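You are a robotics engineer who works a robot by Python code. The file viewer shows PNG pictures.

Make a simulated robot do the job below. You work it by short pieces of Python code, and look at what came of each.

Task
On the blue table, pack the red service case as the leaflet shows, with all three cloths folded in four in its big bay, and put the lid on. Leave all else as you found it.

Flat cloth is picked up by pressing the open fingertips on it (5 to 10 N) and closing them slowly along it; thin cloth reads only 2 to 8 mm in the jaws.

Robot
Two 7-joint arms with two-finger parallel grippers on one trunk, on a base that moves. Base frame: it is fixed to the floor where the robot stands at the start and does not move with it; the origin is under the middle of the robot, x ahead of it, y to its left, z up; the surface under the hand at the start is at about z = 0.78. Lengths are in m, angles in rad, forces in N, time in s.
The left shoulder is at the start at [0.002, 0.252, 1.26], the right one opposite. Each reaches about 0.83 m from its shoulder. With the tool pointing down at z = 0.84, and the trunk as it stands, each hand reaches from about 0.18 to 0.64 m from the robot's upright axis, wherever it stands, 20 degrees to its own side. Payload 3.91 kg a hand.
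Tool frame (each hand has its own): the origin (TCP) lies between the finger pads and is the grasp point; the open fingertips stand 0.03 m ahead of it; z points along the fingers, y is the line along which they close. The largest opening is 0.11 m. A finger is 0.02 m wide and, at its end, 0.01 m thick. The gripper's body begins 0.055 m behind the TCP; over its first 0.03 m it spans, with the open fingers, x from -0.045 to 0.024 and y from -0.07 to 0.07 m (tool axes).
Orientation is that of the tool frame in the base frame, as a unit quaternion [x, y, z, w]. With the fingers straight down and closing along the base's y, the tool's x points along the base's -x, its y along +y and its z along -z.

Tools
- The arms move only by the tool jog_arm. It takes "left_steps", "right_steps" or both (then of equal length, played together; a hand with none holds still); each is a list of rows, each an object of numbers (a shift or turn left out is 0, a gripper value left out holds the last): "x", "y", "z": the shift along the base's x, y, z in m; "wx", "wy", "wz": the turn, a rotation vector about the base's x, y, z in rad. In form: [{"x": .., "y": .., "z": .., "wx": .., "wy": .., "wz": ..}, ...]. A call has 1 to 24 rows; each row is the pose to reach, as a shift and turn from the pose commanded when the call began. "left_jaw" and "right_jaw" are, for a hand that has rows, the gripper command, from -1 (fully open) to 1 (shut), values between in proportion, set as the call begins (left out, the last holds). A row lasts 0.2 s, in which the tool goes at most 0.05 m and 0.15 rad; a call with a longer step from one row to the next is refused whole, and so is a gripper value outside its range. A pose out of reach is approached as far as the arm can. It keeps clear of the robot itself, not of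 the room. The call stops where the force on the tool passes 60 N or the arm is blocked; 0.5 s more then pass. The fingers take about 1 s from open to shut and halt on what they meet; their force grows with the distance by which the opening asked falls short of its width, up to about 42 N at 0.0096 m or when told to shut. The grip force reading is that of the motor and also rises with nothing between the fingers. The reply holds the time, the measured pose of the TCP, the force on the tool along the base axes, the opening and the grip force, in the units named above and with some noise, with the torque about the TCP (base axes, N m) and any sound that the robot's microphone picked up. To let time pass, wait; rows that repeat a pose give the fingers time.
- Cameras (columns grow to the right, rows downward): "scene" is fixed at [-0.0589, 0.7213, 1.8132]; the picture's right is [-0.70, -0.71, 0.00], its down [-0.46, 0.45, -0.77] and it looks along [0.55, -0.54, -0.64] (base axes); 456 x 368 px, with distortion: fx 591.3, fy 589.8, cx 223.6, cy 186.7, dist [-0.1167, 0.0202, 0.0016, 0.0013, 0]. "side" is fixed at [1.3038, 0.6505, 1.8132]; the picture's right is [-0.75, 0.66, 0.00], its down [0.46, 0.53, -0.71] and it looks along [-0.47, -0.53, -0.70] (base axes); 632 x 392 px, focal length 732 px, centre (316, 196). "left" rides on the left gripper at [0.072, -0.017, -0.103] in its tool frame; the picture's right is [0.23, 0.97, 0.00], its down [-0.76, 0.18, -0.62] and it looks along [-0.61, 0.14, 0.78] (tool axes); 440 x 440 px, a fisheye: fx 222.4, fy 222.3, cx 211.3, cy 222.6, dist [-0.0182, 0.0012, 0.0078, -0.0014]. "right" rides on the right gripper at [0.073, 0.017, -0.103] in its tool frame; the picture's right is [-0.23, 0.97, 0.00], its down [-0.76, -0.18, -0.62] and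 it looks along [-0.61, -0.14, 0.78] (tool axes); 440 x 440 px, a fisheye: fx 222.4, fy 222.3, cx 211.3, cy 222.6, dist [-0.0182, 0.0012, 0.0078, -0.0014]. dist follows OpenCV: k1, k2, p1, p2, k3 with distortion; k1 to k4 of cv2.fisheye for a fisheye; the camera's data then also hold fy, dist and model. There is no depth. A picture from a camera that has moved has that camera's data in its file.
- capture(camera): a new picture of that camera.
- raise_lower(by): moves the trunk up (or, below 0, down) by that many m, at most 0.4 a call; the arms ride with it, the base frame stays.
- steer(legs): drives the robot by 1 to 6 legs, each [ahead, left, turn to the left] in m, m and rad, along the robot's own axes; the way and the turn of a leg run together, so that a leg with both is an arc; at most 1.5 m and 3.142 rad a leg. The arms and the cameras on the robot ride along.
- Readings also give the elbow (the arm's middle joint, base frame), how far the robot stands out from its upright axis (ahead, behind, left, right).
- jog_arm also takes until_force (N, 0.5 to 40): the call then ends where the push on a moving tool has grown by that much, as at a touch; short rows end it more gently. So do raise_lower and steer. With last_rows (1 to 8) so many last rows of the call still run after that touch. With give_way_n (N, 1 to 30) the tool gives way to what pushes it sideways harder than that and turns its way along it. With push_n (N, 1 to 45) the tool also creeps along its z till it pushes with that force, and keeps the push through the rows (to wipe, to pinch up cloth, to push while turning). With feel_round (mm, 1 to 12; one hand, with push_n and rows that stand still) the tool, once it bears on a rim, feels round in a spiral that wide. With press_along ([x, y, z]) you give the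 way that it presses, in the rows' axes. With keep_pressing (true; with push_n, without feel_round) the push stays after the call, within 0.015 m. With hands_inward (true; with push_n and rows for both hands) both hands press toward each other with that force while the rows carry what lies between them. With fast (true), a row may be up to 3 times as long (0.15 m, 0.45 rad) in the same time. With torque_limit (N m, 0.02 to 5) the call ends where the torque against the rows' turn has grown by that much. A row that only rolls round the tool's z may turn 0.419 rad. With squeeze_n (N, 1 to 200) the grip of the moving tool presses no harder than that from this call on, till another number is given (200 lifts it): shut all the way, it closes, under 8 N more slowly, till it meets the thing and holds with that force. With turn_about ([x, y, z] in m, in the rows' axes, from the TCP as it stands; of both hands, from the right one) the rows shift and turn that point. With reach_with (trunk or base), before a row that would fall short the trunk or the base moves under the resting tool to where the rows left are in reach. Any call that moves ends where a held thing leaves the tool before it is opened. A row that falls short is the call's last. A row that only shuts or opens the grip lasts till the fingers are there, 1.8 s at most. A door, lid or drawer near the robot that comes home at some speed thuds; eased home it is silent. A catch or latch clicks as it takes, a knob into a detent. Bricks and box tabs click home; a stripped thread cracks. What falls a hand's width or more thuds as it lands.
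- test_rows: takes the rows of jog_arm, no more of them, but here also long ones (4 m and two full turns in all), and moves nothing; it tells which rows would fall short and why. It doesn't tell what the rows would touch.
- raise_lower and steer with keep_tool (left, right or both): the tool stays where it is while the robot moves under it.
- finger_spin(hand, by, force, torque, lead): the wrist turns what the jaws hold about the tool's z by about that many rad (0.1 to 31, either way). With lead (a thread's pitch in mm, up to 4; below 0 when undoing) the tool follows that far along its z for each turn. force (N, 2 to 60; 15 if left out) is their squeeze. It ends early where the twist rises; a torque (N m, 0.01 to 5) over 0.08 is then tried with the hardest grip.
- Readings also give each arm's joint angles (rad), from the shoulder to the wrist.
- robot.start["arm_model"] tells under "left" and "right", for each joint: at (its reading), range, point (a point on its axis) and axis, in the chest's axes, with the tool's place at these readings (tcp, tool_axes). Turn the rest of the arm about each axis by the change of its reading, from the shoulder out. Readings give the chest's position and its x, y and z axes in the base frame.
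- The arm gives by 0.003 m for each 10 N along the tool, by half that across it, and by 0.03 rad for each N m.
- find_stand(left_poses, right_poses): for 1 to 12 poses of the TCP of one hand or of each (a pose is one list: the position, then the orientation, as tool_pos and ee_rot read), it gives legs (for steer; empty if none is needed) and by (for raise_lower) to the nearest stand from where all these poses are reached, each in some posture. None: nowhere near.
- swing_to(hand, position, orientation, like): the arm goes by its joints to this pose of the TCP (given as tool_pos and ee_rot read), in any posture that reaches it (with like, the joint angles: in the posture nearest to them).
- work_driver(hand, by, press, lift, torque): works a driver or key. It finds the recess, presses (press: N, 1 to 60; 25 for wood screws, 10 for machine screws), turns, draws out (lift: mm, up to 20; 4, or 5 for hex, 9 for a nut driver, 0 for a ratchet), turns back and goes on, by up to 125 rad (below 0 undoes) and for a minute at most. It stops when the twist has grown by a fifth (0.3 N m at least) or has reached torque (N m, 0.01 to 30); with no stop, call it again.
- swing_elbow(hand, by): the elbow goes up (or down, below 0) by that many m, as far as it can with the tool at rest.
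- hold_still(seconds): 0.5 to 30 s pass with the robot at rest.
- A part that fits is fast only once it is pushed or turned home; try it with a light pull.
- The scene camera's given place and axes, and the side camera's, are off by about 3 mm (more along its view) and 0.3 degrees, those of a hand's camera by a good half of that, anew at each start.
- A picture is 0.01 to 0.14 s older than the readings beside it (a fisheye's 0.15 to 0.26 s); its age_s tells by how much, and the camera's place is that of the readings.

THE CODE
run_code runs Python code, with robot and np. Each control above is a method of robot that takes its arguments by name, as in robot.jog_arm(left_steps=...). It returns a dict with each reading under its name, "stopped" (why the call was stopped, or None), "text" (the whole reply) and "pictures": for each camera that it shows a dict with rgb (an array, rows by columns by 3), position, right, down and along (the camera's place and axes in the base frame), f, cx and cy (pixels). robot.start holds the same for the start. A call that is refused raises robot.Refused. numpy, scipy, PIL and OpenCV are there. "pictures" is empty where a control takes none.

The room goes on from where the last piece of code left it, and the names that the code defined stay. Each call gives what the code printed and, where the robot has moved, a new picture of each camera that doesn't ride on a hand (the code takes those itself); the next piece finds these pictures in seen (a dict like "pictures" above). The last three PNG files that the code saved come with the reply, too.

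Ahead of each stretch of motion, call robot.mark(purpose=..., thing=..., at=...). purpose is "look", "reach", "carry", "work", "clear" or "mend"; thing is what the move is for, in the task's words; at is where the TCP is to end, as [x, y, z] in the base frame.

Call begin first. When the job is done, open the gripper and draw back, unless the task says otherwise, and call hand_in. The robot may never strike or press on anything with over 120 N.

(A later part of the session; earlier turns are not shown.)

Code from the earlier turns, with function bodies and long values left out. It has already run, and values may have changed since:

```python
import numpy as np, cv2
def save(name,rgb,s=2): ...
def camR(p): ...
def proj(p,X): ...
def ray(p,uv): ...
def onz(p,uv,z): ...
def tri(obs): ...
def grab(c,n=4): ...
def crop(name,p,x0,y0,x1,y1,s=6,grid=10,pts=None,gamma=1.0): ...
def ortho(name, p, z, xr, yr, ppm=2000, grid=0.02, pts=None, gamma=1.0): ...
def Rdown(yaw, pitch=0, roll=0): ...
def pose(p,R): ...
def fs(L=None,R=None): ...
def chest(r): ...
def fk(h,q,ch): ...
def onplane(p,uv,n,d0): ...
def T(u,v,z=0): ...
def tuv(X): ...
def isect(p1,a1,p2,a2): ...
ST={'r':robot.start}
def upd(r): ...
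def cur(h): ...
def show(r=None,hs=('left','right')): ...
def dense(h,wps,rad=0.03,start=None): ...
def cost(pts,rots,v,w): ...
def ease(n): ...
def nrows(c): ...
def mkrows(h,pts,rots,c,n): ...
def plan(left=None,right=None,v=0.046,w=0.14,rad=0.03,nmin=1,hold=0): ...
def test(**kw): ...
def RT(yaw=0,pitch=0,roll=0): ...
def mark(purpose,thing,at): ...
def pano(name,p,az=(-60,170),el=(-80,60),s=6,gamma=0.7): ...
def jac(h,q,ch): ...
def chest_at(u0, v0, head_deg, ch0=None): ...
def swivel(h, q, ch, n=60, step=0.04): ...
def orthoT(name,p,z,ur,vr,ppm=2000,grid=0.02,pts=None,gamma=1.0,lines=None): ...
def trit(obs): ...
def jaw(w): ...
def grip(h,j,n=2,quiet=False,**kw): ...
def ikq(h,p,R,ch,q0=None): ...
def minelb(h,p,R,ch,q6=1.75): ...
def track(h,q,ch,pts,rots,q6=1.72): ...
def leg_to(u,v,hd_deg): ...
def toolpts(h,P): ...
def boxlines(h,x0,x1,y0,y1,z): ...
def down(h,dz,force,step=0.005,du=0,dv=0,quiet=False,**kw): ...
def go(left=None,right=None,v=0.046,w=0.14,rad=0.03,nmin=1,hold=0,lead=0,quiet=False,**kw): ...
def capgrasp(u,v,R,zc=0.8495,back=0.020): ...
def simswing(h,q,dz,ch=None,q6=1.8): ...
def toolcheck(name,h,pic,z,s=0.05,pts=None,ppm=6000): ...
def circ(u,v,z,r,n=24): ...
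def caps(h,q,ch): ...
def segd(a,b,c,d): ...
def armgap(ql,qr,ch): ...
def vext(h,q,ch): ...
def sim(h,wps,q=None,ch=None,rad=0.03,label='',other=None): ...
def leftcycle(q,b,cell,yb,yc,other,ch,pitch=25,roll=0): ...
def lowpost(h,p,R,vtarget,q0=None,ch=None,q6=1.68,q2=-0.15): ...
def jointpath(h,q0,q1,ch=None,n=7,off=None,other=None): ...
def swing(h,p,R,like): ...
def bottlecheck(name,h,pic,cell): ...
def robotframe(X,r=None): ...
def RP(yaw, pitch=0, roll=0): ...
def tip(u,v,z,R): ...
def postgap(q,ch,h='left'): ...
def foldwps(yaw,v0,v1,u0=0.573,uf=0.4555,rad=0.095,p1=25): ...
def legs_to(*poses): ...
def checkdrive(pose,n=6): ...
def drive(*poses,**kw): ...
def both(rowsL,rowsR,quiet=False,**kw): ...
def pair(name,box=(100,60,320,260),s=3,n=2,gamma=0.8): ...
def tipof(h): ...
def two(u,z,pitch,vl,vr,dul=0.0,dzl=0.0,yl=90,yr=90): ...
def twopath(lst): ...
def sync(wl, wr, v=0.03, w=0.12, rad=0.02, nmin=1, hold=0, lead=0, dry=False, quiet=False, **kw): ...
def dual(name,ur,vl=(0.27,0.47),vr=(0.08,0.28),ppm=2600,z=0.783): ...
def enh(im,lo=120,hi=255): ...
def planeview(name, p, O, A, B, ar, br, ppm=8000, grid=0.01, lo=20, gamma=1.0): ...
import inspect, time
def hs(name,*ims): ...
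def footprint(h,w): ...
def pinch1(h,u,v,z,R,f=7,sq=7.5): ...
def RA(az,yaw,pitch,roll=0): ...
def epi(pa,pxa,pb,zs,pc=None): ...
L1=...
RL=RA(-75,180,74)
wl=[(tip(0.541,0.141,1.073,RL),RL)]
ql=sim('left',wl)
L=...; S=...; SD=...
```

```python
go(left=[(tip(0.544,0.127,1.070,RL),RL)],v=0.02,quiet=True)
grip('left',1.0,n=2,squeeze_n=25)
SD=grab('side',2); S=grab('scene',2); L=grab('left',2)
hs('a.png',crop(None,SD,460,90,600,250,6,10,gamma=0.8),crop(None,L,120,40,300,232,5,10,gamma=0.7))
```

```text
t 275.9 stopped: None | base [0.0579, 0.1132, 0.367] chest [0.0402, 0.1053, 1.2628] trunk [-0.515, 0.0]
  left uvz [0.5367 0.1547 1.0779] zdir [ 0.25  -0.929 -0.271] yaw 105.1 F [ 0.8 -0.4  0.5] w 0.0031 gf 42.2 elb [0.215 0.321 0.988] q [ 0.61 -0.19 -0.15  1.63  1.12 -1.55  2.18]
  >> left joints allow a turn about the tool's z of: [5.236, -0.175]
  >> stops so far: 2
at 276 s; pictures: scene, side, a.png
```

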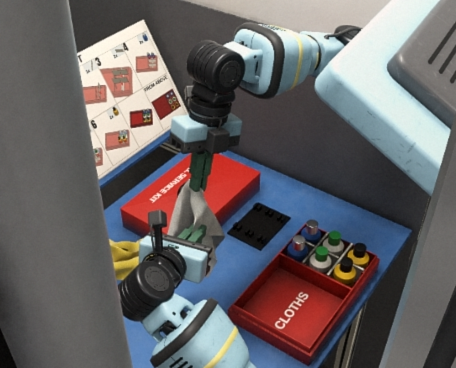

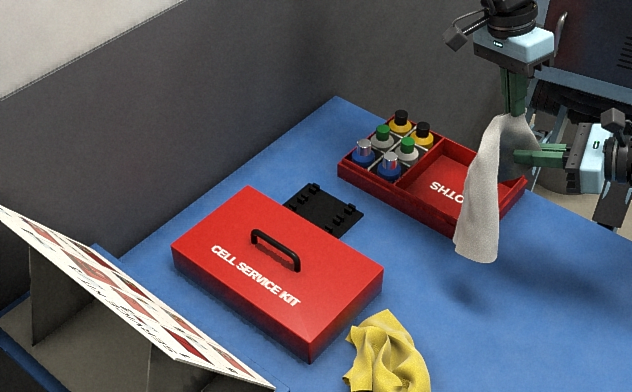

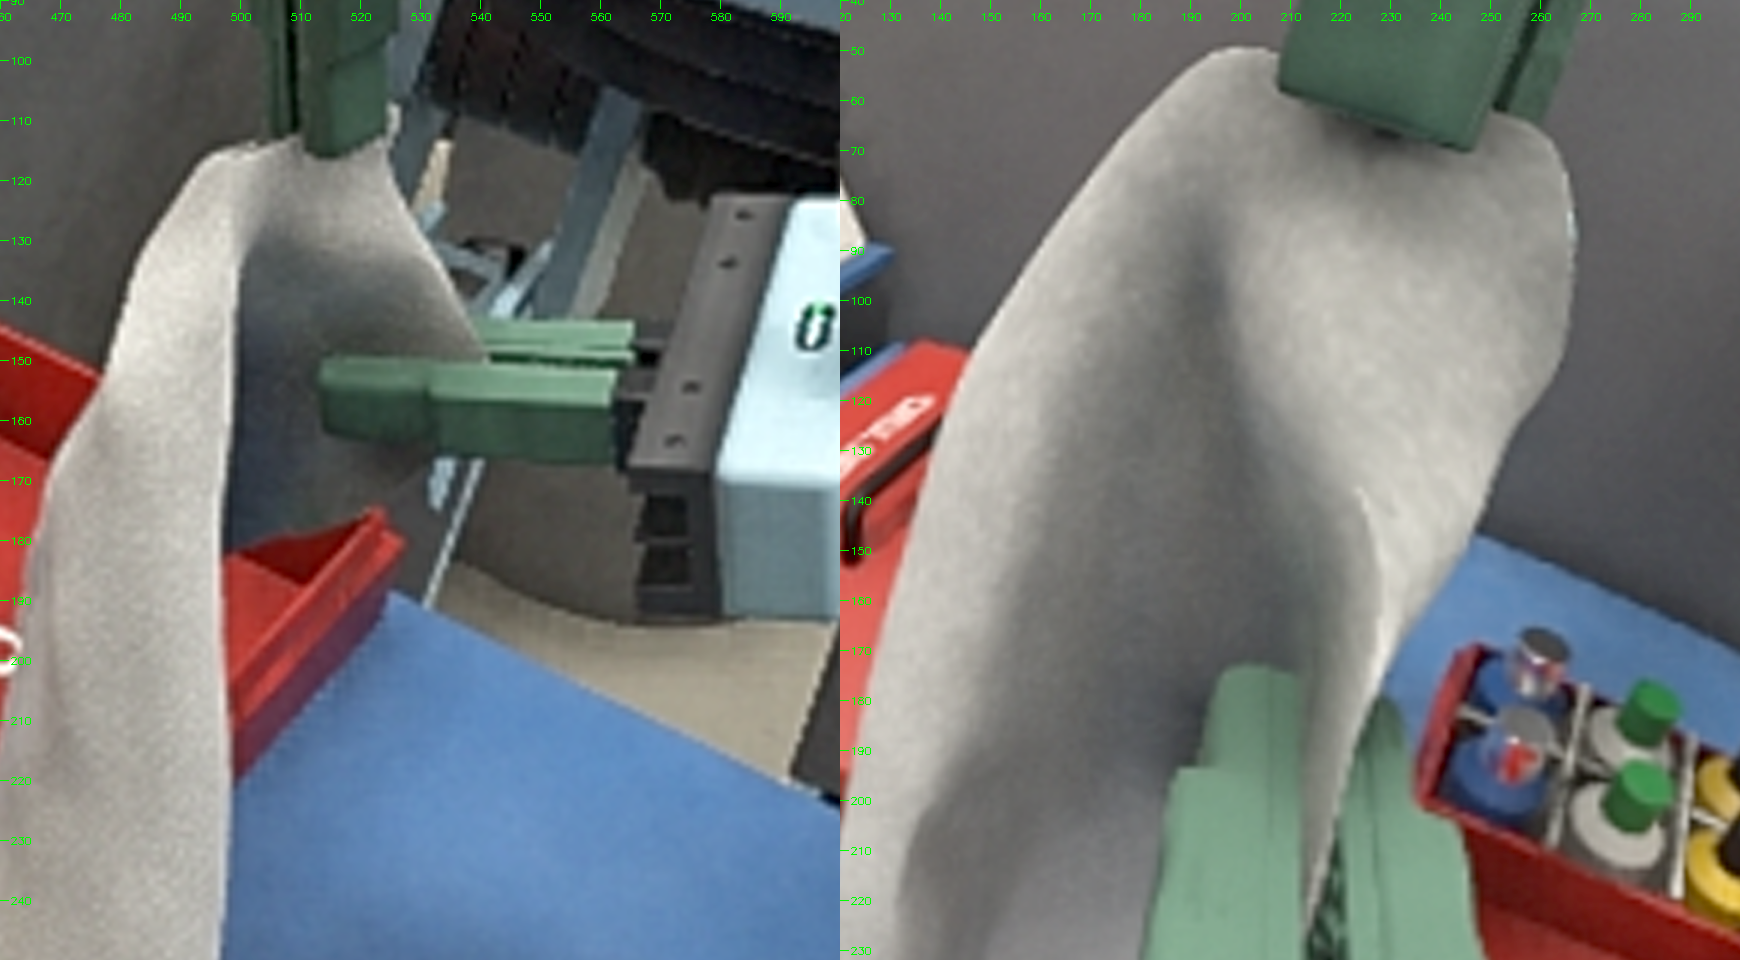

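```python
RL=RA(-62,180,76)
wl=[(tip(0.555,0.17,1.11,RA(-70,180,75)),RA(-70,180,75)),(tip(0.60,0.25,1.17,RL),RL)]
Rr=RA(50,180,60)
w=[(tip(0.562,0.125,1.21,RP(160,0,15)),RP(160,0,15)),(tip(0.55,0.06,1.16,RA(10,180,25,10)),RA(10,180,25,10)),(tip(0.52,0.08,1.02,Rr),Rr)]
ql=sim('left',wl); q=sim('right',w,other=ql)
test(left=wl,right=w)
for az,p in((35,60),(50,70),(65,70)):
    Rr=RA(az,180,p); sim('right',[(tip(0.58,0.2,0.93,Rr),Rr)],q=q,other=ql)
```

```text
left elb v[0.321,0.377] u[0.21,0.27] zmin 0.99 end [0.266 0.377 1.032] err 0.0000 mg j2 0.21 gap 0.008 vext[0.101,0.498] q [ 0.84 -0.07  0.04  1.62  1.13 -1.59  2.36]
 right elb v[-0.367,-0.209] u[0.37,0.45] zmin 1.19 end [ 0.367 -0.367  1.189] err 0.0000 mg j4 0.16 gap 0.074 vext[-0.432,0.177] q [ 1.34  1.01 -1.67  2.33  0.21 -0.74 -1.95]
14 rows: every row is in reach
 right elb v[-0.367,-0.212] u[0.37,0.41] zmin 1.10 end [ 0.412 -0.212  1.099] err 0.0000 mg j4 0.19 gap 0.110 vext[-0.432,0.230] q [ 1.14  0.47 -1.61  1.83 -0.02 -1.01 -1.74]
 right elb v[-0.367,-0.252] u[0.37,0.39] zmin 1.08 end [ 0.389 -0.252  1.081] err 0.0000 mg j4 0.19 gap 0.142 vext[-0.432,0.228] q [ 1.03  0.58 -1.53  1.78 -0.27 -0.58 -1.75]
 right elb v[-0.367,-0.264] u[0.37,0.40] zmin 1.10 end [ 0.397 -0.264  1.102] err 0.0000 mg j4 0.19 gap 0.144 vext[-0.432,0.226] q [ 1.1   0.63 -1.56  1.68 -0.1  -0.2  -1.94]
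at 277 s; pictures: scene, side
```

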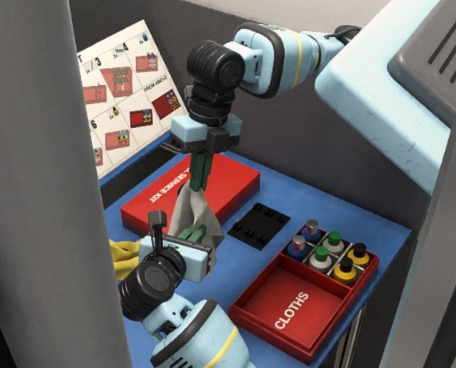

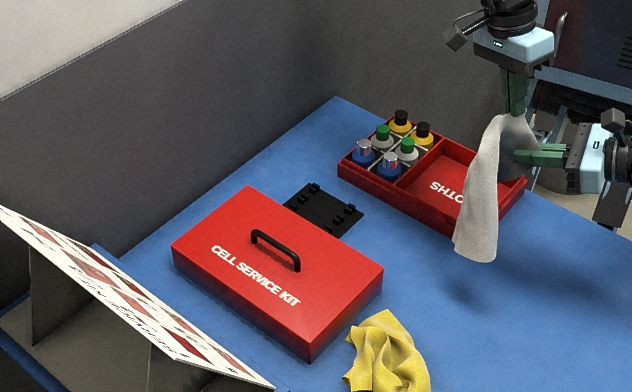

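```python
RL=RA(-58,180,76)
wl=[(tip(0.56,0.185,1.105,RA(-70,180,75)),RA(-70,180,75)),(tip(0.61,0.27,1.16,RL),RL)]
Rr=RA(25,180,38)
w=[(tip(0.56,0.12,1.20,RP(160,0,15)),RP(160,0,15)),(tip(0.54,0.10,1.16,RA(0,180,15,12)),RA(0,180,15,12)),(tip(0.52,0.11,1.04,Rr),Rr)]
ql=sim('left',wl); q=sim('right',w,other=ql)
if test(left=wl,right=w) and tuv(fk('right',q,chest(ST['r']))[2][3])[1]>-0.335:
    mark('mend','white cloth',wl[-1][0])
    go(left=wl,right=w,v=0.028,right_jaw=jaw(0.05))
    time.sleep(3)
    R=grab('right',1); SD=grab('side',1); S=grab('scene',1); L=grab('left',1)
    hs('a.png',crop(None,SD,480,130,632,360,4.5,10,gamma=0.8),crop(None,S,90,170,260,368,5,10,gamma=0.8))
    hs('b.png',crop(None,L,60,0,380,300,3,20,gamma=0.7),crop(None,R,60,0,380,300,3,20,gamma=0.7))
```

```text
left elb v[0.321,0.383] u[0.21,0.26] zmin 0.99 end [0.26  0.383 1.027] err 0.0000 mg j2 0.21 gap 0.015 vext[0.101,0.511] q [ 0.82 -0.05  0.06  1.61  1.11 -1.55  2.35]
 right elb v[-0.251,-0.214] u[0.44,0.45] zmin 1.25 end [ 0.445 -0.249  1.255] err 0.0000 mg j4 0.29 gap 0.097 vext[-0.316,0.174] q [ 1.69  0.61 -1.73  2.23  0.8  -1.36 -1.64]
10 rows: every row is in reach
t 279.9 stopped: None | base [0.0579, 0.1132, 0.367] chest [0.0409, 0.1056, 1.2623] trunk [-0.515, 0.0]
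  left uvz [0.5945 0.2952 1.1671] zdir [ 0.51  -0.827 -0.237] yaw 121.6 F [ 0.2 -0.  -0.4] w 0.0034 gf 27.1 elb [0.261 0.383 1.026] q [ 0.83 -0.05  0.06  1.61  1.12 -1.55  2.35]
  right uvz [0.5036 0.1022 1.0635] zdir [ 0.563  0.259 -0.785] yaw -155.0 F [-0.1 -0.2  0. ] w 0.0505 gf 0.1 elb [ 0.446 -0.249  1.253] q [ 1.68  0.61 -1.72  2.23  0.8  -1.37 -1.64]
  >> left joints allow a turn about the tool's z of: [5.411, -0.698]
  >> right joints allow a turn about the tool's z of: [5.76, -2.094]
  >> stops so far: 2
at 282 s; pictures: scene, side, a.png, b.png
```

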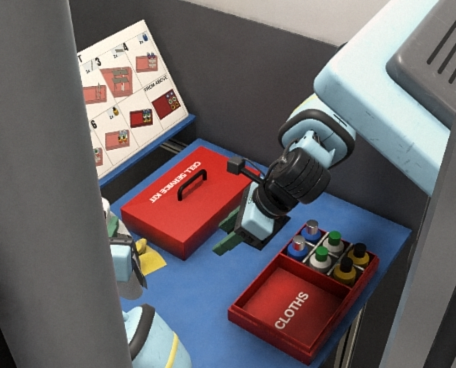

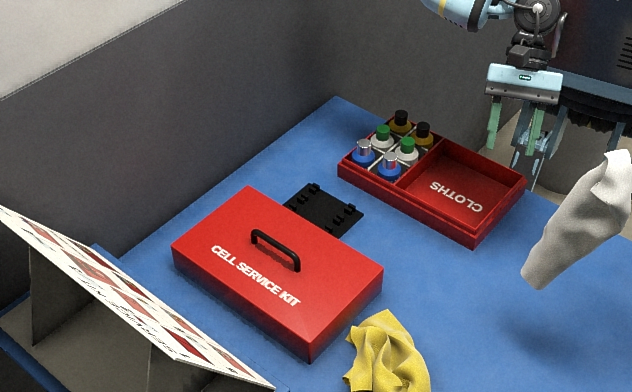

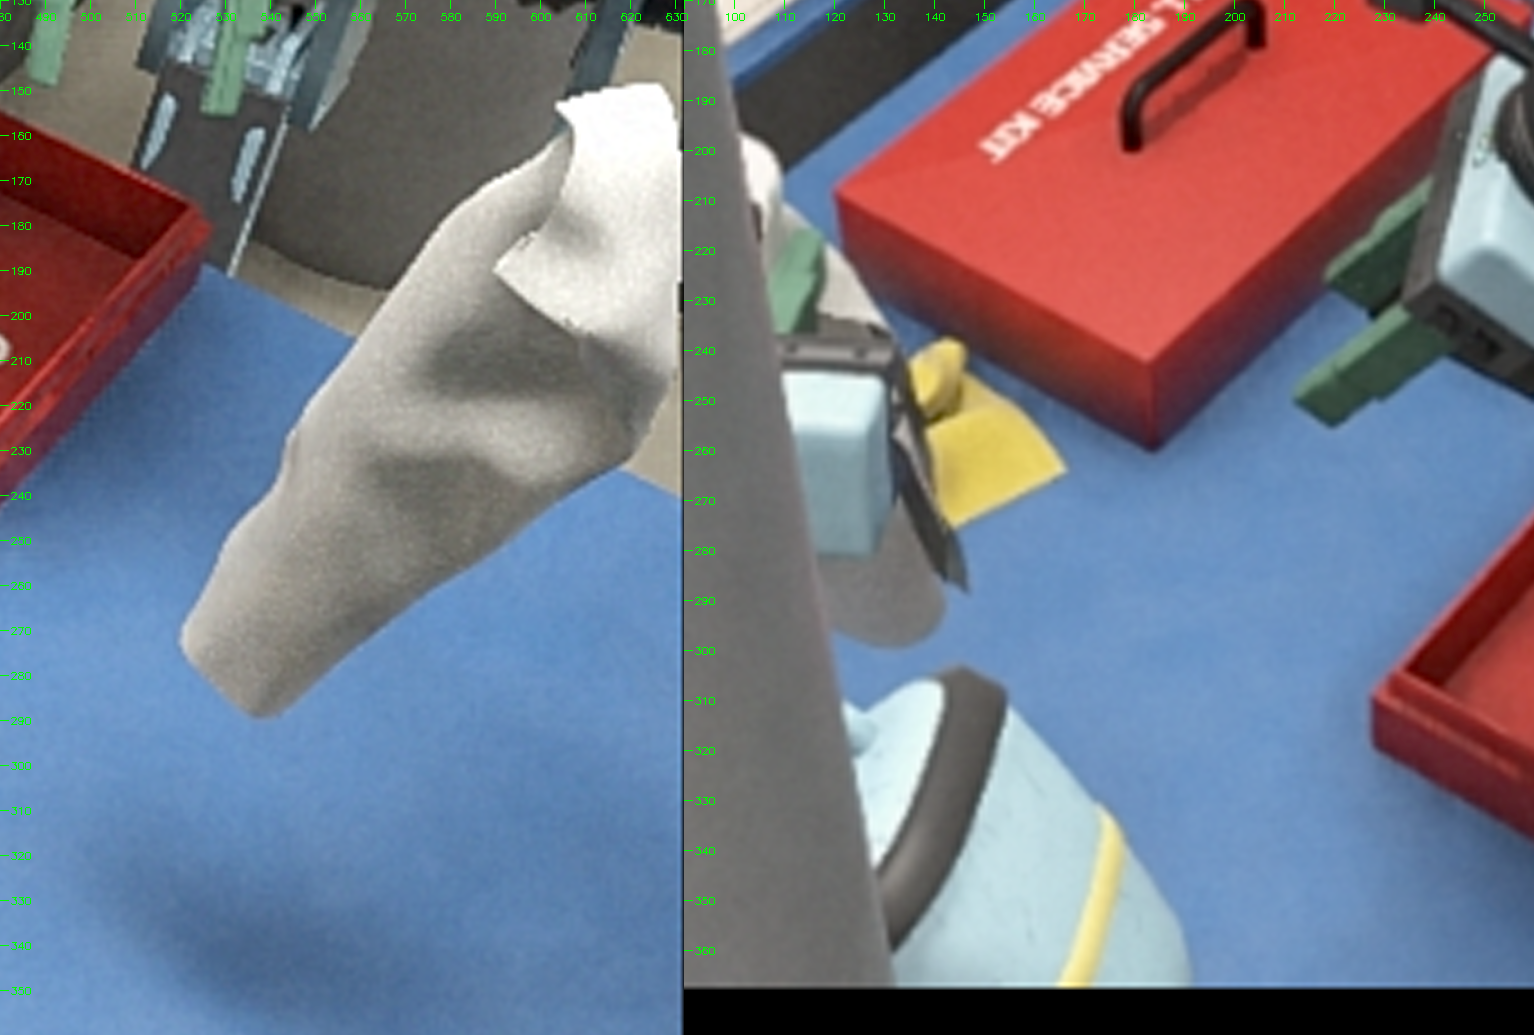

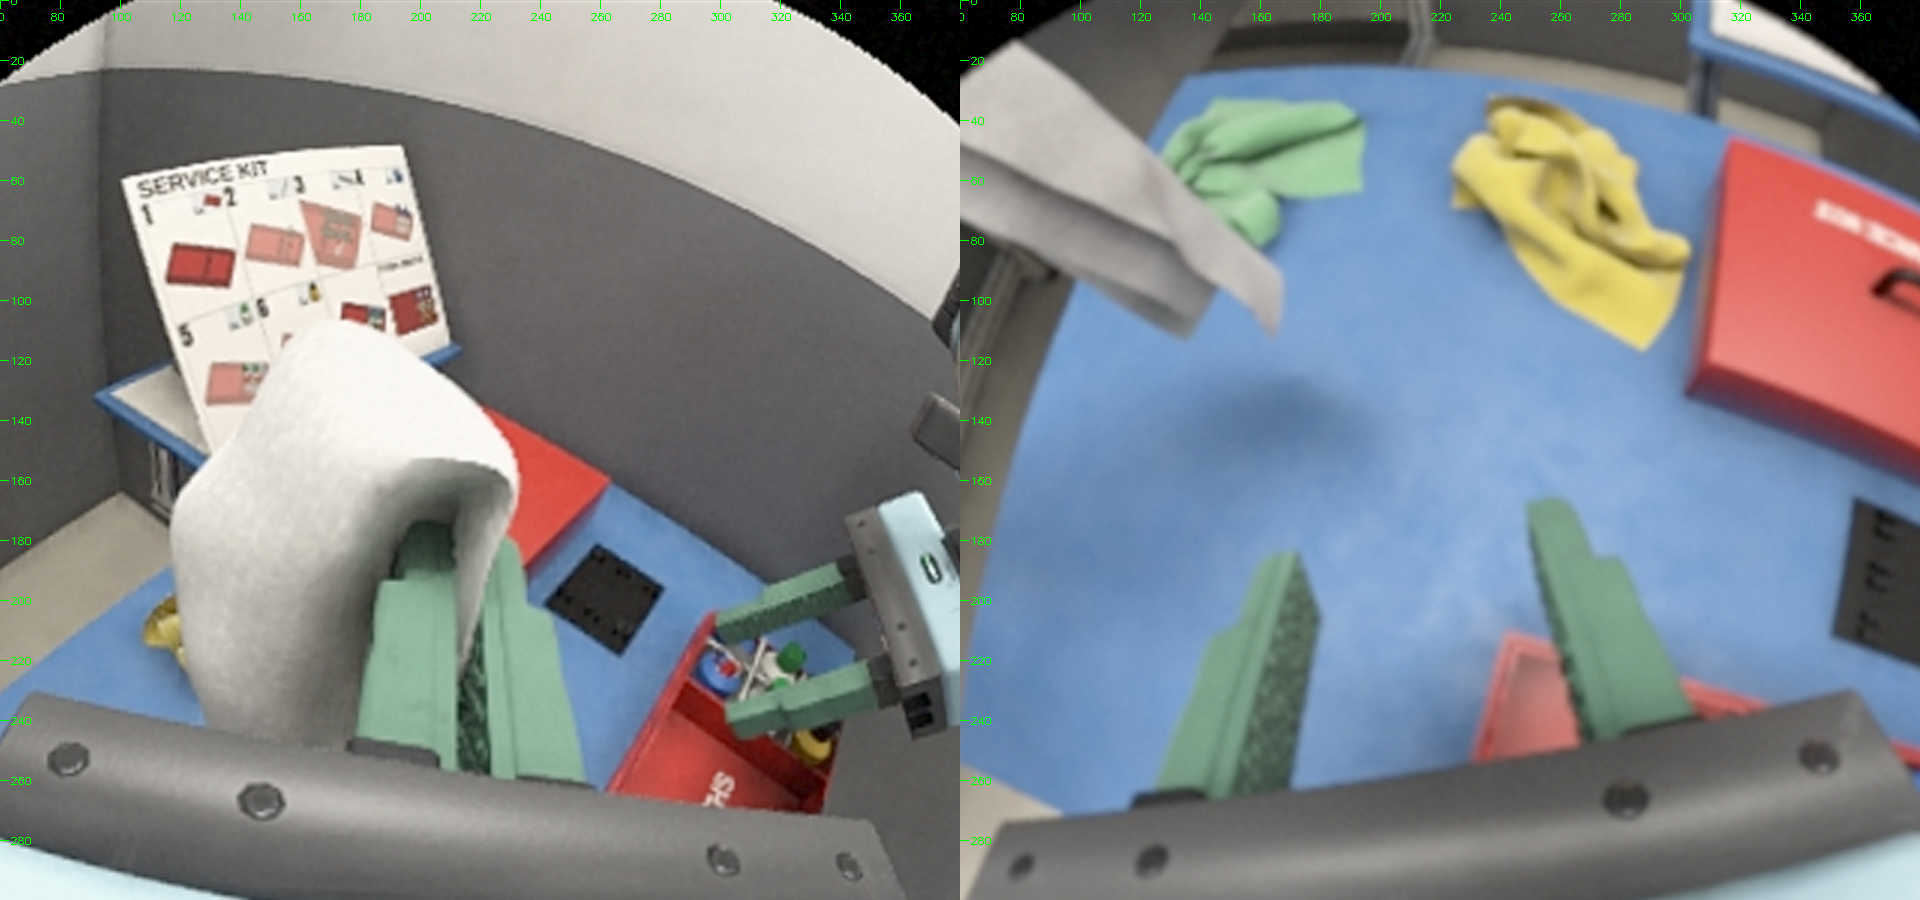

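```python
RL=RA(-35,180,32)
wl=[(tip(0.645,0.19,1.14,RL),RL)]
Rr=RA(15,180,35)
w=[(tip(0.47,0.02,0.99,Rr),Rr)]
q=sim('right',w); ql=sim('left',wl,other=q); test(left=wl,right=w)
```

```text
right elb v[-0.309,-0.249] u[0.42,0.45] zmin 1.22 end [ 0.417 -0.309  1.224] err 0.0000 mg j4 0.05 gap 0.150 vext[-0.374,0.157] q [ 1.58  0.81 -1.82  2.46  0.65 -1.49 -1.44]
 left elb v[0.350,0.384] u[0.26,0.33] zmin 1.03 end [0.332 0.35  1.129] err 0.0000 mg j7 -0.02 gap 0.158 vext[0.154,0.512] q [ 1.2  -0.15 -0.44  1.35  0.53 -1.8   3.02]
8 rows: every row is in reach
at 282 s; pictures: scene, side
```

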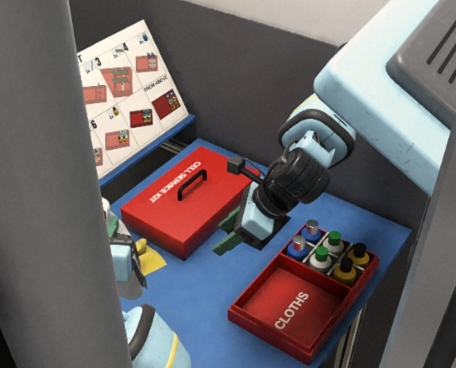

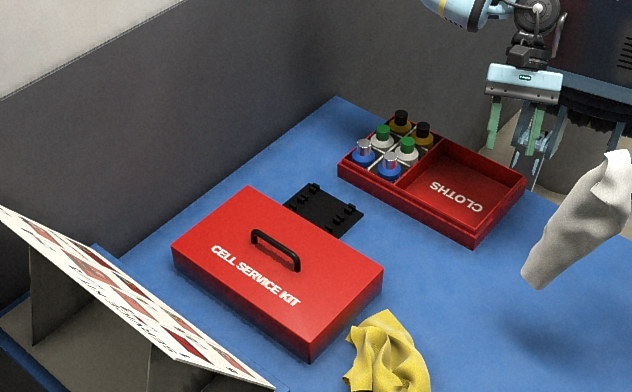

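```python
RL=RA(-45,165,30)
wl=[(tip(0.635,0.19,1.14,RL),RL)]
q=sim('right',w); ql=sim('left',wl,other=q)
if test(left=wl,right=w):
    mark('mend','white cloth',wl[-1][0])
    go(left=wl,right=w,v=0.03)
    time.sleep(3)
    R=grab('right',1); SD=grab('side',1); S=grab('scene',1); L=grab('left',1)
    hs('a.png',crop(None,SD,460,110,612,340,4.5,10,gamma=0.8),crop(None,S,90,140,260,348,5,10,gamma=0.8))
    hs('b.png',crop(None,L,60,0,380,300,3,20,gamma=0.7),crop(None,R,20,0,340,300,3,20,gamma=0.7))
```

```text
right elb v[-0.309,-0.249] u[0.42,0.45] zmin 1.22 end [ 0.417 -0.309  1.224] err 0.0000 mg j4 0.05 gap 0.150 vext[-0.374,0.157] q [ 1.58  0.81 -1.82  2.46  0.65 -1.49 -1.44]
 left elb v[0.376,0.388] u[0.26,0.34] zmin 1.03 end [0.337 0.383 1.147] err 0.0000 mg j6 0.24 gap 0.170 vext[0.153,0.512] q [ 1.27 -0.04 -0.56  1.32  0.79 -1.77  2.71]
8 rows: every row is in reach
t 284.3 stopped: None | base [0.0579, 0.1132, 0.367] chest [0.0404, 0.1054, 1.2627] trunk [-0.515, 0.0]
  left uvz [0.6247 0.2004 1.1665] zdir [ 0.355 -0.353 -0.866] yaw 122.0 F [ 0.5 -0.2 -0.3] w 0.0034 gf 26.5 elb [0.335 0.359 1.138] q [ 1.23 -0.12 -0.44  1.31  0.65 -1.83  2.63]
  right uvz [0.4535 0.0156 1.0146] zdir [ 0.554  0.15  -0.819] yaw -165.2 F [-0.3 -0.1  0. ] w 0.0505 gf 0.1 elb [ 0.417 -0.309  1.227] q [ 1.59  0.8  -1.84  2.46  0.65 -1.48 -1.43]
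  >> left joints allow a turn about the tool's z of: [5.934, -0.524]
  >> right joints allow a turn about the tool's z of: [5.934, -2.094]
  >> stops so far: 2
at 287 s; pictures: scene, side, a.png, b.png
```

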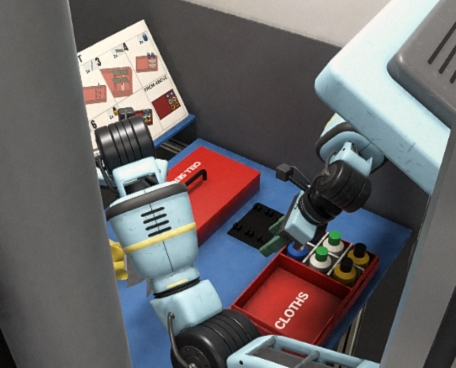

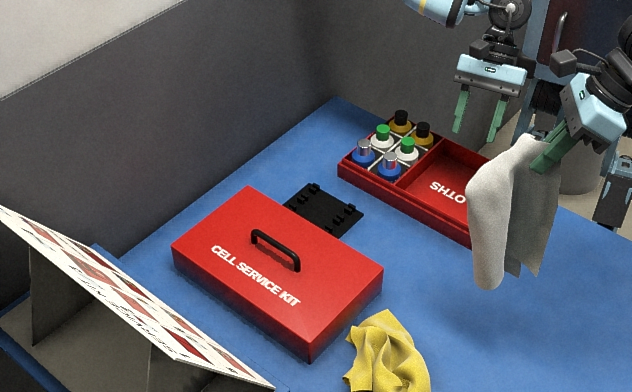

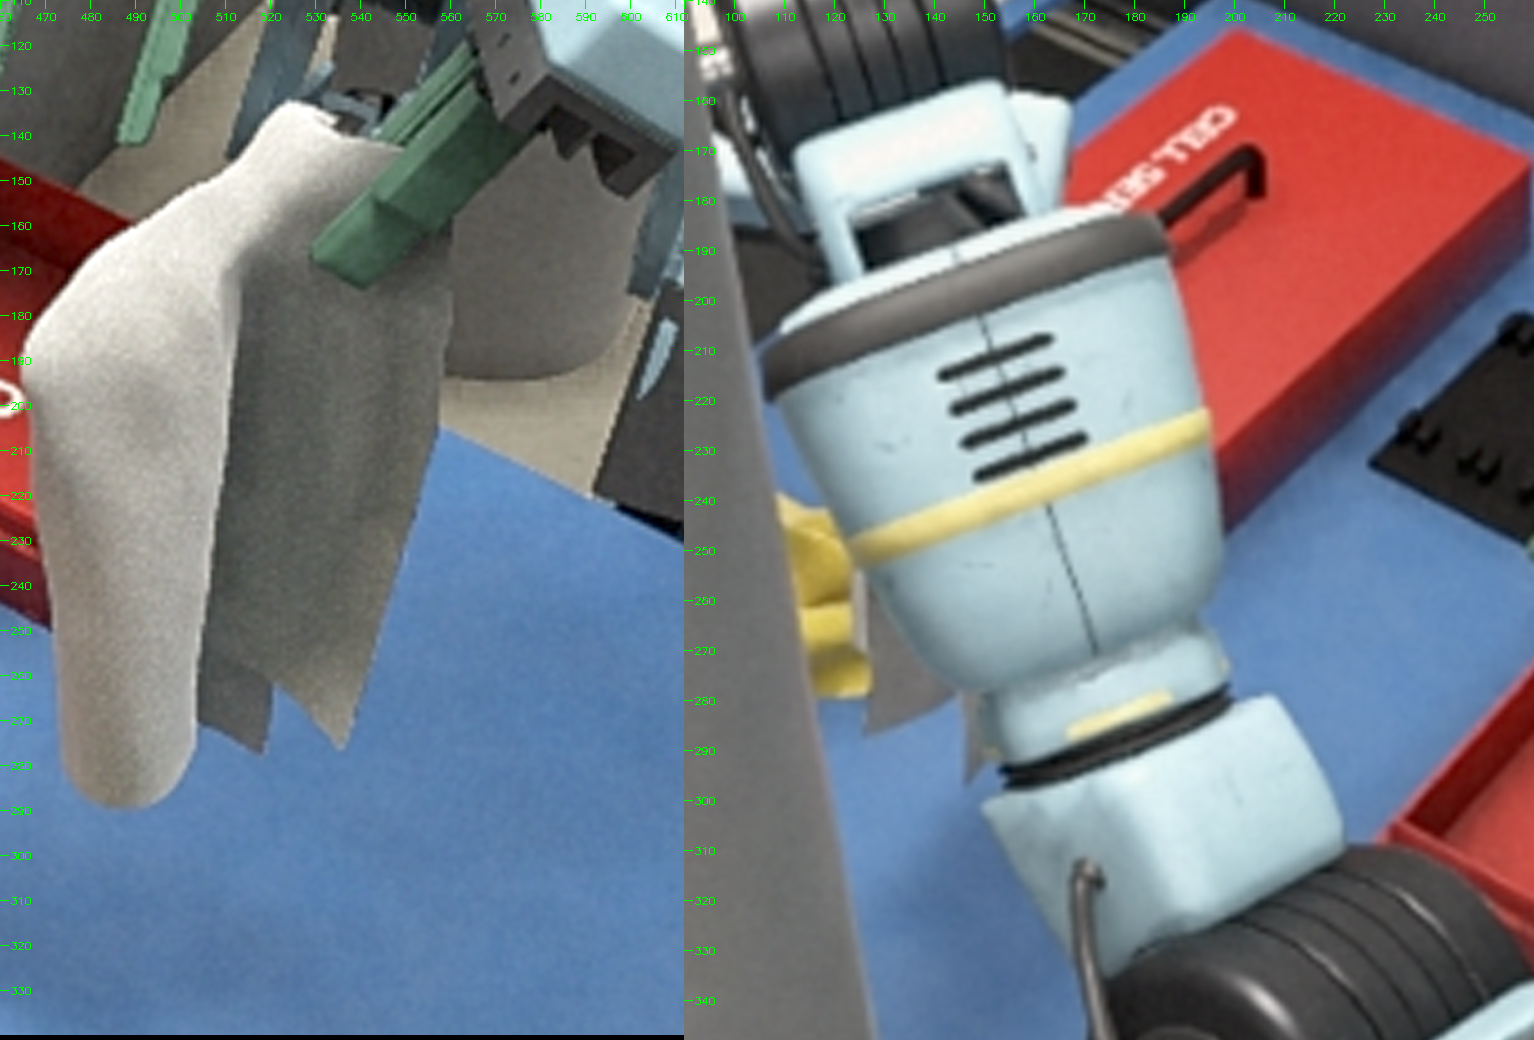

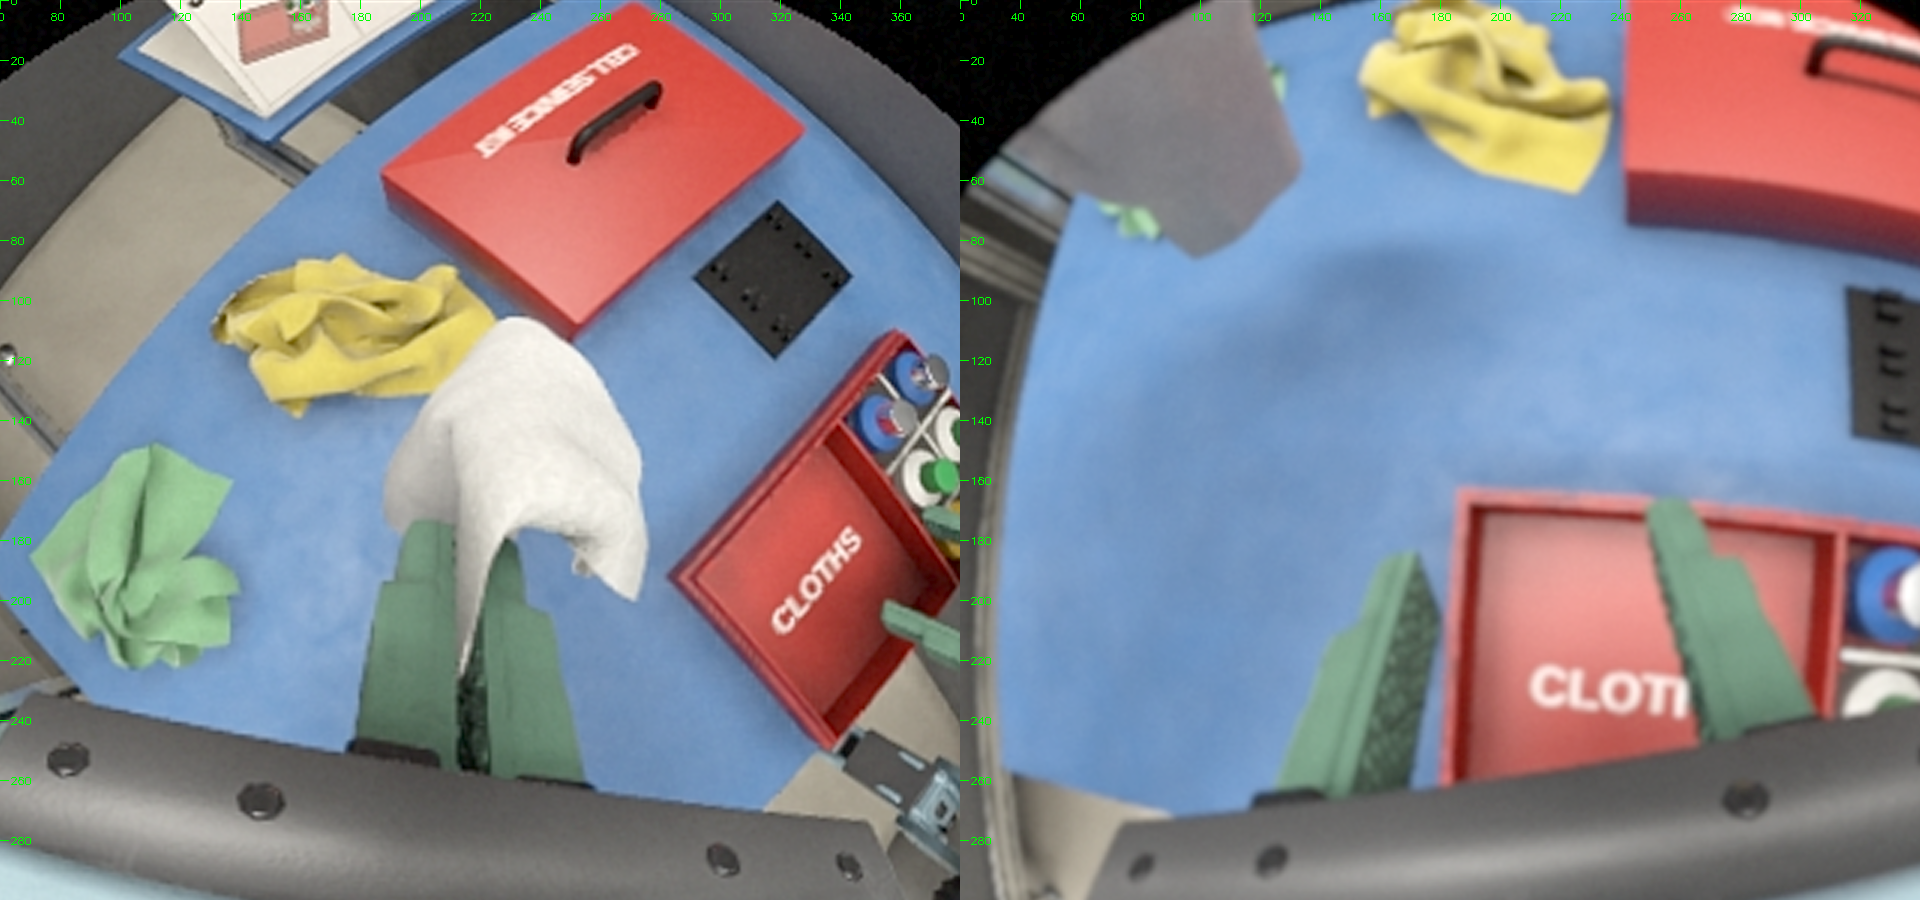

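```python
time.sleep(3)
R=grab('right',1); SD=grab('side',1); S=grab('scene',1); L=grab('left',1)
print(tipof('left'))
for nm,px in (('c1',(536,276)),('c2',(518,277)),('tube',(488,289))):
    print(nm); epi(SD,px,S,(0.86,0.88,0.90,0.92,0.94,0.96),R)
print('top'); epi(L,(272,200),SD,(1.06,1.08,1.1,1.12,1.14,1.16))
hs('a.png',crop(None,L,170,95,290,240,7,10,gamma=1.3),crop(None,SD,455,120,575,300,5.6,10,gamma=0.8))
```

```text
[0.6353 0.1898 1.1405]
c1
    [0.56  0.225 0.86 ] [167. 334.] [ 98. 134.]
    [0.577 0.23  0.88 ] [158. 325.] [ 91. 121.]
    [0.595 0.234 0.9  ] [149. 316.] [ 83. 107.]
    [0.612 0.239 0.92 ] [139. 306.] [75. 92.]
    [0.63  0.243 0.94 ] [130. 297.] [68. 78.]
    [0.647 0.248 0.96 ] [121. 287.] [60. 63.]
c2
    [0.581 0.203 0.86 ] [166. 322.] [111. 120.]
    [0.598 0.208 0.88 ] [157. 313.] [104. 107.]
    [0.615 0.213 0.9  ] [148. 304.] [96. 92.]
    [0.632 0.218 0.92 ] [139. 295.] [89. 78.]
    [0.649 0.223 0.94 ] [130. 286.] [81. 63.]
    [0.666 0.228 0.96 ] [121. 276.] [74. 48.]
tube
    [0.635 0.178 0.86 ] [154. 301.] [131.  88.]
    [0.651 0.183 0.88 ] [146. 293.] [124.  75.]
    [0.667 0.189 0.9  ] [137. 284.] [117.  61.]
    [0.682 0.194 0.92 ] [129. 276.] [110.  48.]
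    [0.698 0.199 0.94 ] [120. 267.] [103.  34.]
    [0.714 0.205 0.96 ] [111. 259.] [96. 20.]
top
    [0.58  0.156 1.06 ] [516. 177.] 
    [0.585 0.159 1.08 ] [519. 169.] 
    [0.589 0.162 1.1  ] [522. 162.] 
    [0.594 0.165 1.12 ] [525. 154.] 
    [0.598 0.168 1.14 ] [528. 146.] 
    [0.602 0.171 1.16 ] [531. 137.]
at 287 s; pictures: a.png
```

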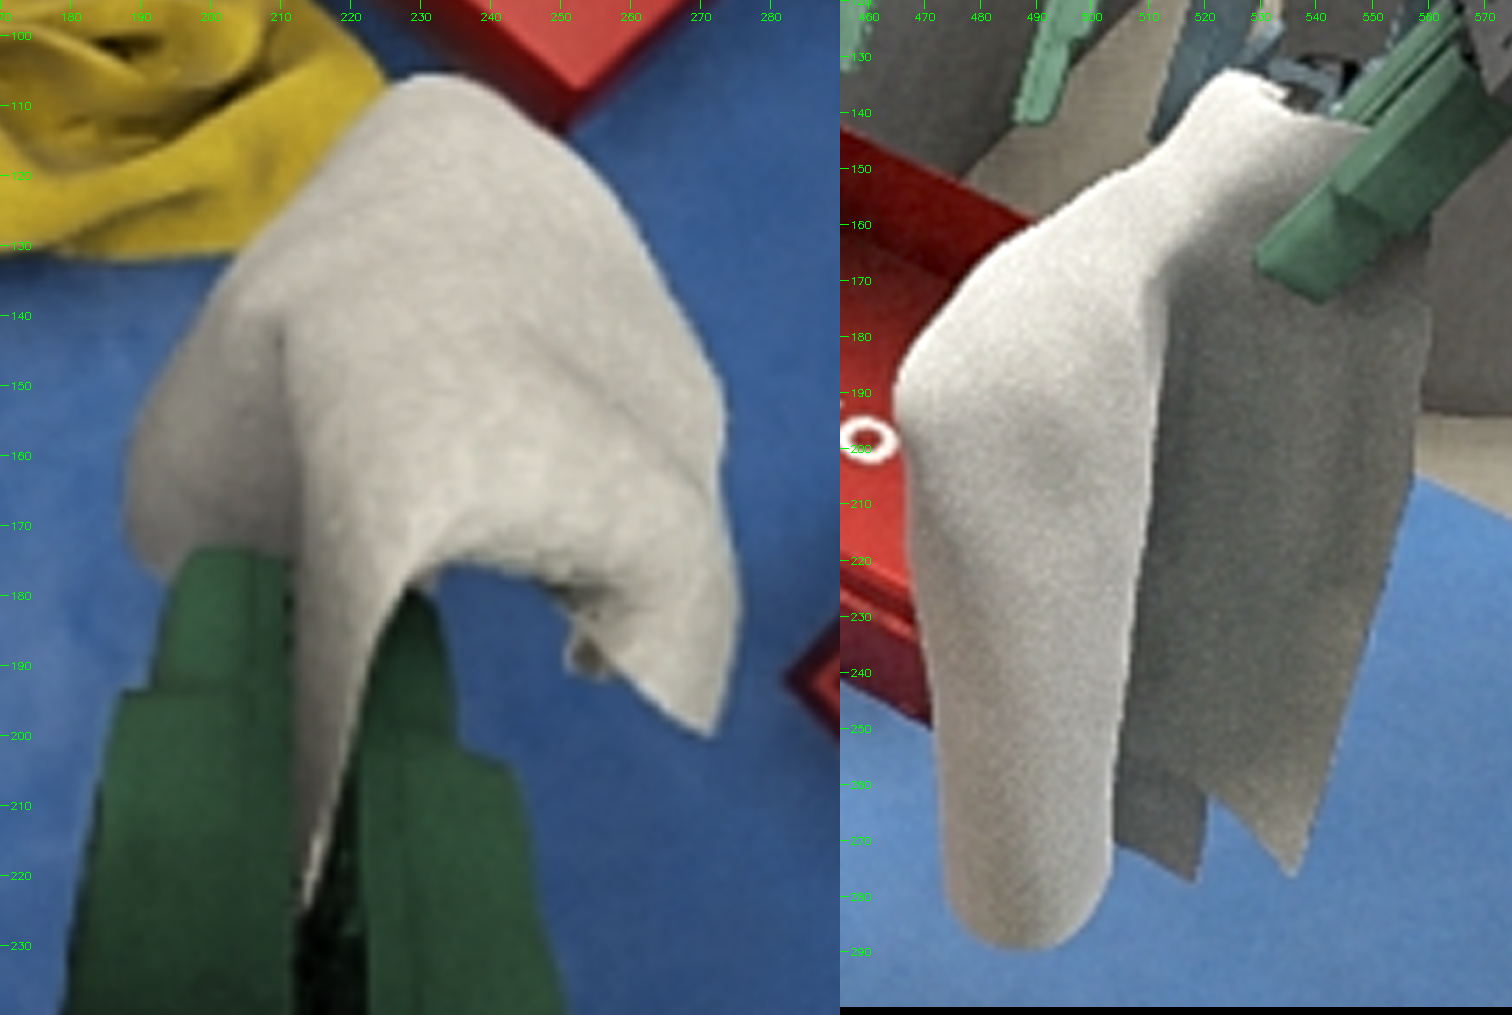

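```python
RL=RA(-45,180,30)
wl=[(tip(0.625,0.13,1.16,RL),RL)]
ql=sim('left',wl)
for az,p in((0,60),(10,65),(-10,60)):
    Rr=RA(az,180,p)
    w=[(tip(0.55,0.145,0.97,Rr),Rr)]
    q=sim('right',w,other=ql); sim('right',[(tip(0.625,0.145,0.935,Rr),Rr)],q=q,other=ql); test(left=wl,right=w)
```

```text
left elb v[0.337,0.380] u[0.34,0.34] zmin 1.14 end [0.342 0.337 1.159] err 0.0001 mg j7 -0.01 gap 0.125 vext[0.099,0.441] q [ 1.3  -0.18 -0.55  1.28  0.7  -1.8   3.02]
 right elb v[-0.308,-0.135] u[0.42,0.45] zmin 1.17 end [ 0.45  -0.135  1.173] err 0.0000 mg j4 0.06 gap 0.084 vext[-0.373,0.228] q [ 1.45  0.26 -1.9   1.94  0.25 -1.77 -1.12]
 right elb v[-0.139,-0.135] u[0.45,0.45] zmin 1.17 end [ 0.449 -0.138  1.167] err 0.0000 mg j6 0.24 gap 0.065 vext[-0.210,0.228] q [ 1.43  0.26 -1.92  1.67  0.23 -1.51 -1.17]
5 rows: every row is in reach
 right elb v[-0.308,-0.165] u[0.42,0.45] zmin 1.17 end [ 0.448 -0.165  1.165] err 0.0000 mg j4 0.06 gap 0.105 vext[-0.373,0.209] q [ 1.43  0.34 -1.95  2.01  0.05 -1.66 -1.2 ]
 right elb v[-0.169,-0.165] u[0.45,0.45] zmin 1.16 end [ 0.446 -0.167  1.161] err 0.0000 mg j6 0.35 gap 0.077 vext[-0.234,0.209] q [ 1.41  0.35 -1.96  1.75  0.03 -1.39 -1.2 ]
5 rows: every row is in reach
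 right elb v[-0.308,-0.072] u[0.42,0.46] zmin 1.19 end [ 0.453 -0.072  1.237] err 0.0000 mg j4 0.06 gap 0.054 vext[-0.373,0.245] q [ 1.67  0.06 -2.12  1.83  0.6  -1.77 -0.79]
 right elb v[-0.076,-0.072] u[0.45,0.45] zmin 1.22 end [ 0.452 -0.076  1.22 ] err 0.0000 mg j6 0.24 gap 0.054 vext[-0.210,0.245] q [ 1.62  0.07 -2.17  1.57  0.54 -1.54 -0.89]
6 rows: every row is in reach
at 287 s; pictures: scene, side
```

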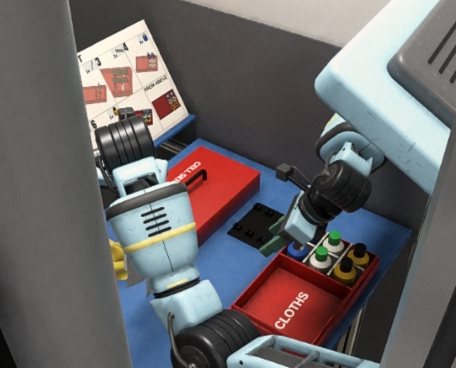

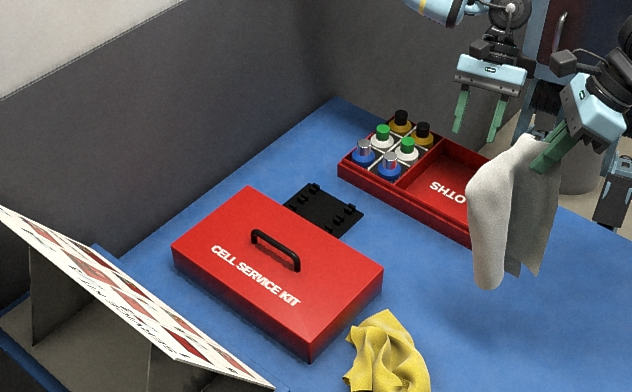

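```python
RL=RA(-45,177,30); wl=[(tip(0.625,0.14,1.155,RL),RL)]
Rr=RA(0,180,62); w=[(tip(0.545,0.155,0.965,Rr),Rr)]
ql=sim('left',wl); q=sim('right',w,other=ql)
if test(left=wl,right=w):
    mark('mend','white cloth',w[-1][0])
    go(left=wl,right=w,v=0.025)
    time.sleep(3)
    R=grab('right',1); SD=grab('side',1); S=grab('scene',1); L=grab('left',1)
    hs('a.png',crop(None,SD,420,90,572,300,5,10,gamma=0.8),crop(None,R,110,0,330,240,4.4,10,gamma=0.7))
```

```text
left elb v[0.356,0.381] u[0.34,0.34] zmin 1.14 end [0.343 0.356 1.16 ] err 0.0001 mg j7 -0.00 gap 0.129 vext[0.109,0.442] q [ 1.3  -0.13 -0.61  1.3   0.77 -1.77  3.  ]
 right elb v[-0.308,-0.109] u[0.42,0.45] zmin 1.17 end [ 0.453 -0.109  1.191] err 0.0000 mg j4 0.06 gap 0.096 vext[-0.373,0.238] q [ 1.52  0.18 -2.01  1.91  0.3  -1.77 -1.01]
5 rows: every row is in reach
t 289.0 stopped: None | base [0.0579, 0.1132, 0.367] chest [0.0403, 0.1054, 1.2627] trunk [-0.515, 0.0]
  left uvz [0.6143 0.1504 1.1806] zdir [ 0.357 -0.35  -0.866] yaw 132.5 F [ 0.2  0.1 -0.2] w 0.0034 gf 26.3 elb [0.336 0.32  1.144] q [ 1.24 -0.24 -0.43  1.3   0.55 -1.86  2.88]
  right uvz [0.5186 0.1546 0.9791] zdir [ 0.883  0.002 -0.47 ] yaw -179.9 F [-0.1 -0.1  0.1] w 0.0505 gf 0.1 elb [ 0.446 -0.125  1.16 ] q [ 1.41  0.22 -1.91  1.91  0.2  -1.8  -1.13]
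  >> left joints allow a turn about the tool's z of: [6.109, -0.175]
  >> right joints allow a turn about the tool's z of: [4.363, -2.618]
  >> stops so far: 2
at 290 s; pictures: scene, side, a.png
```

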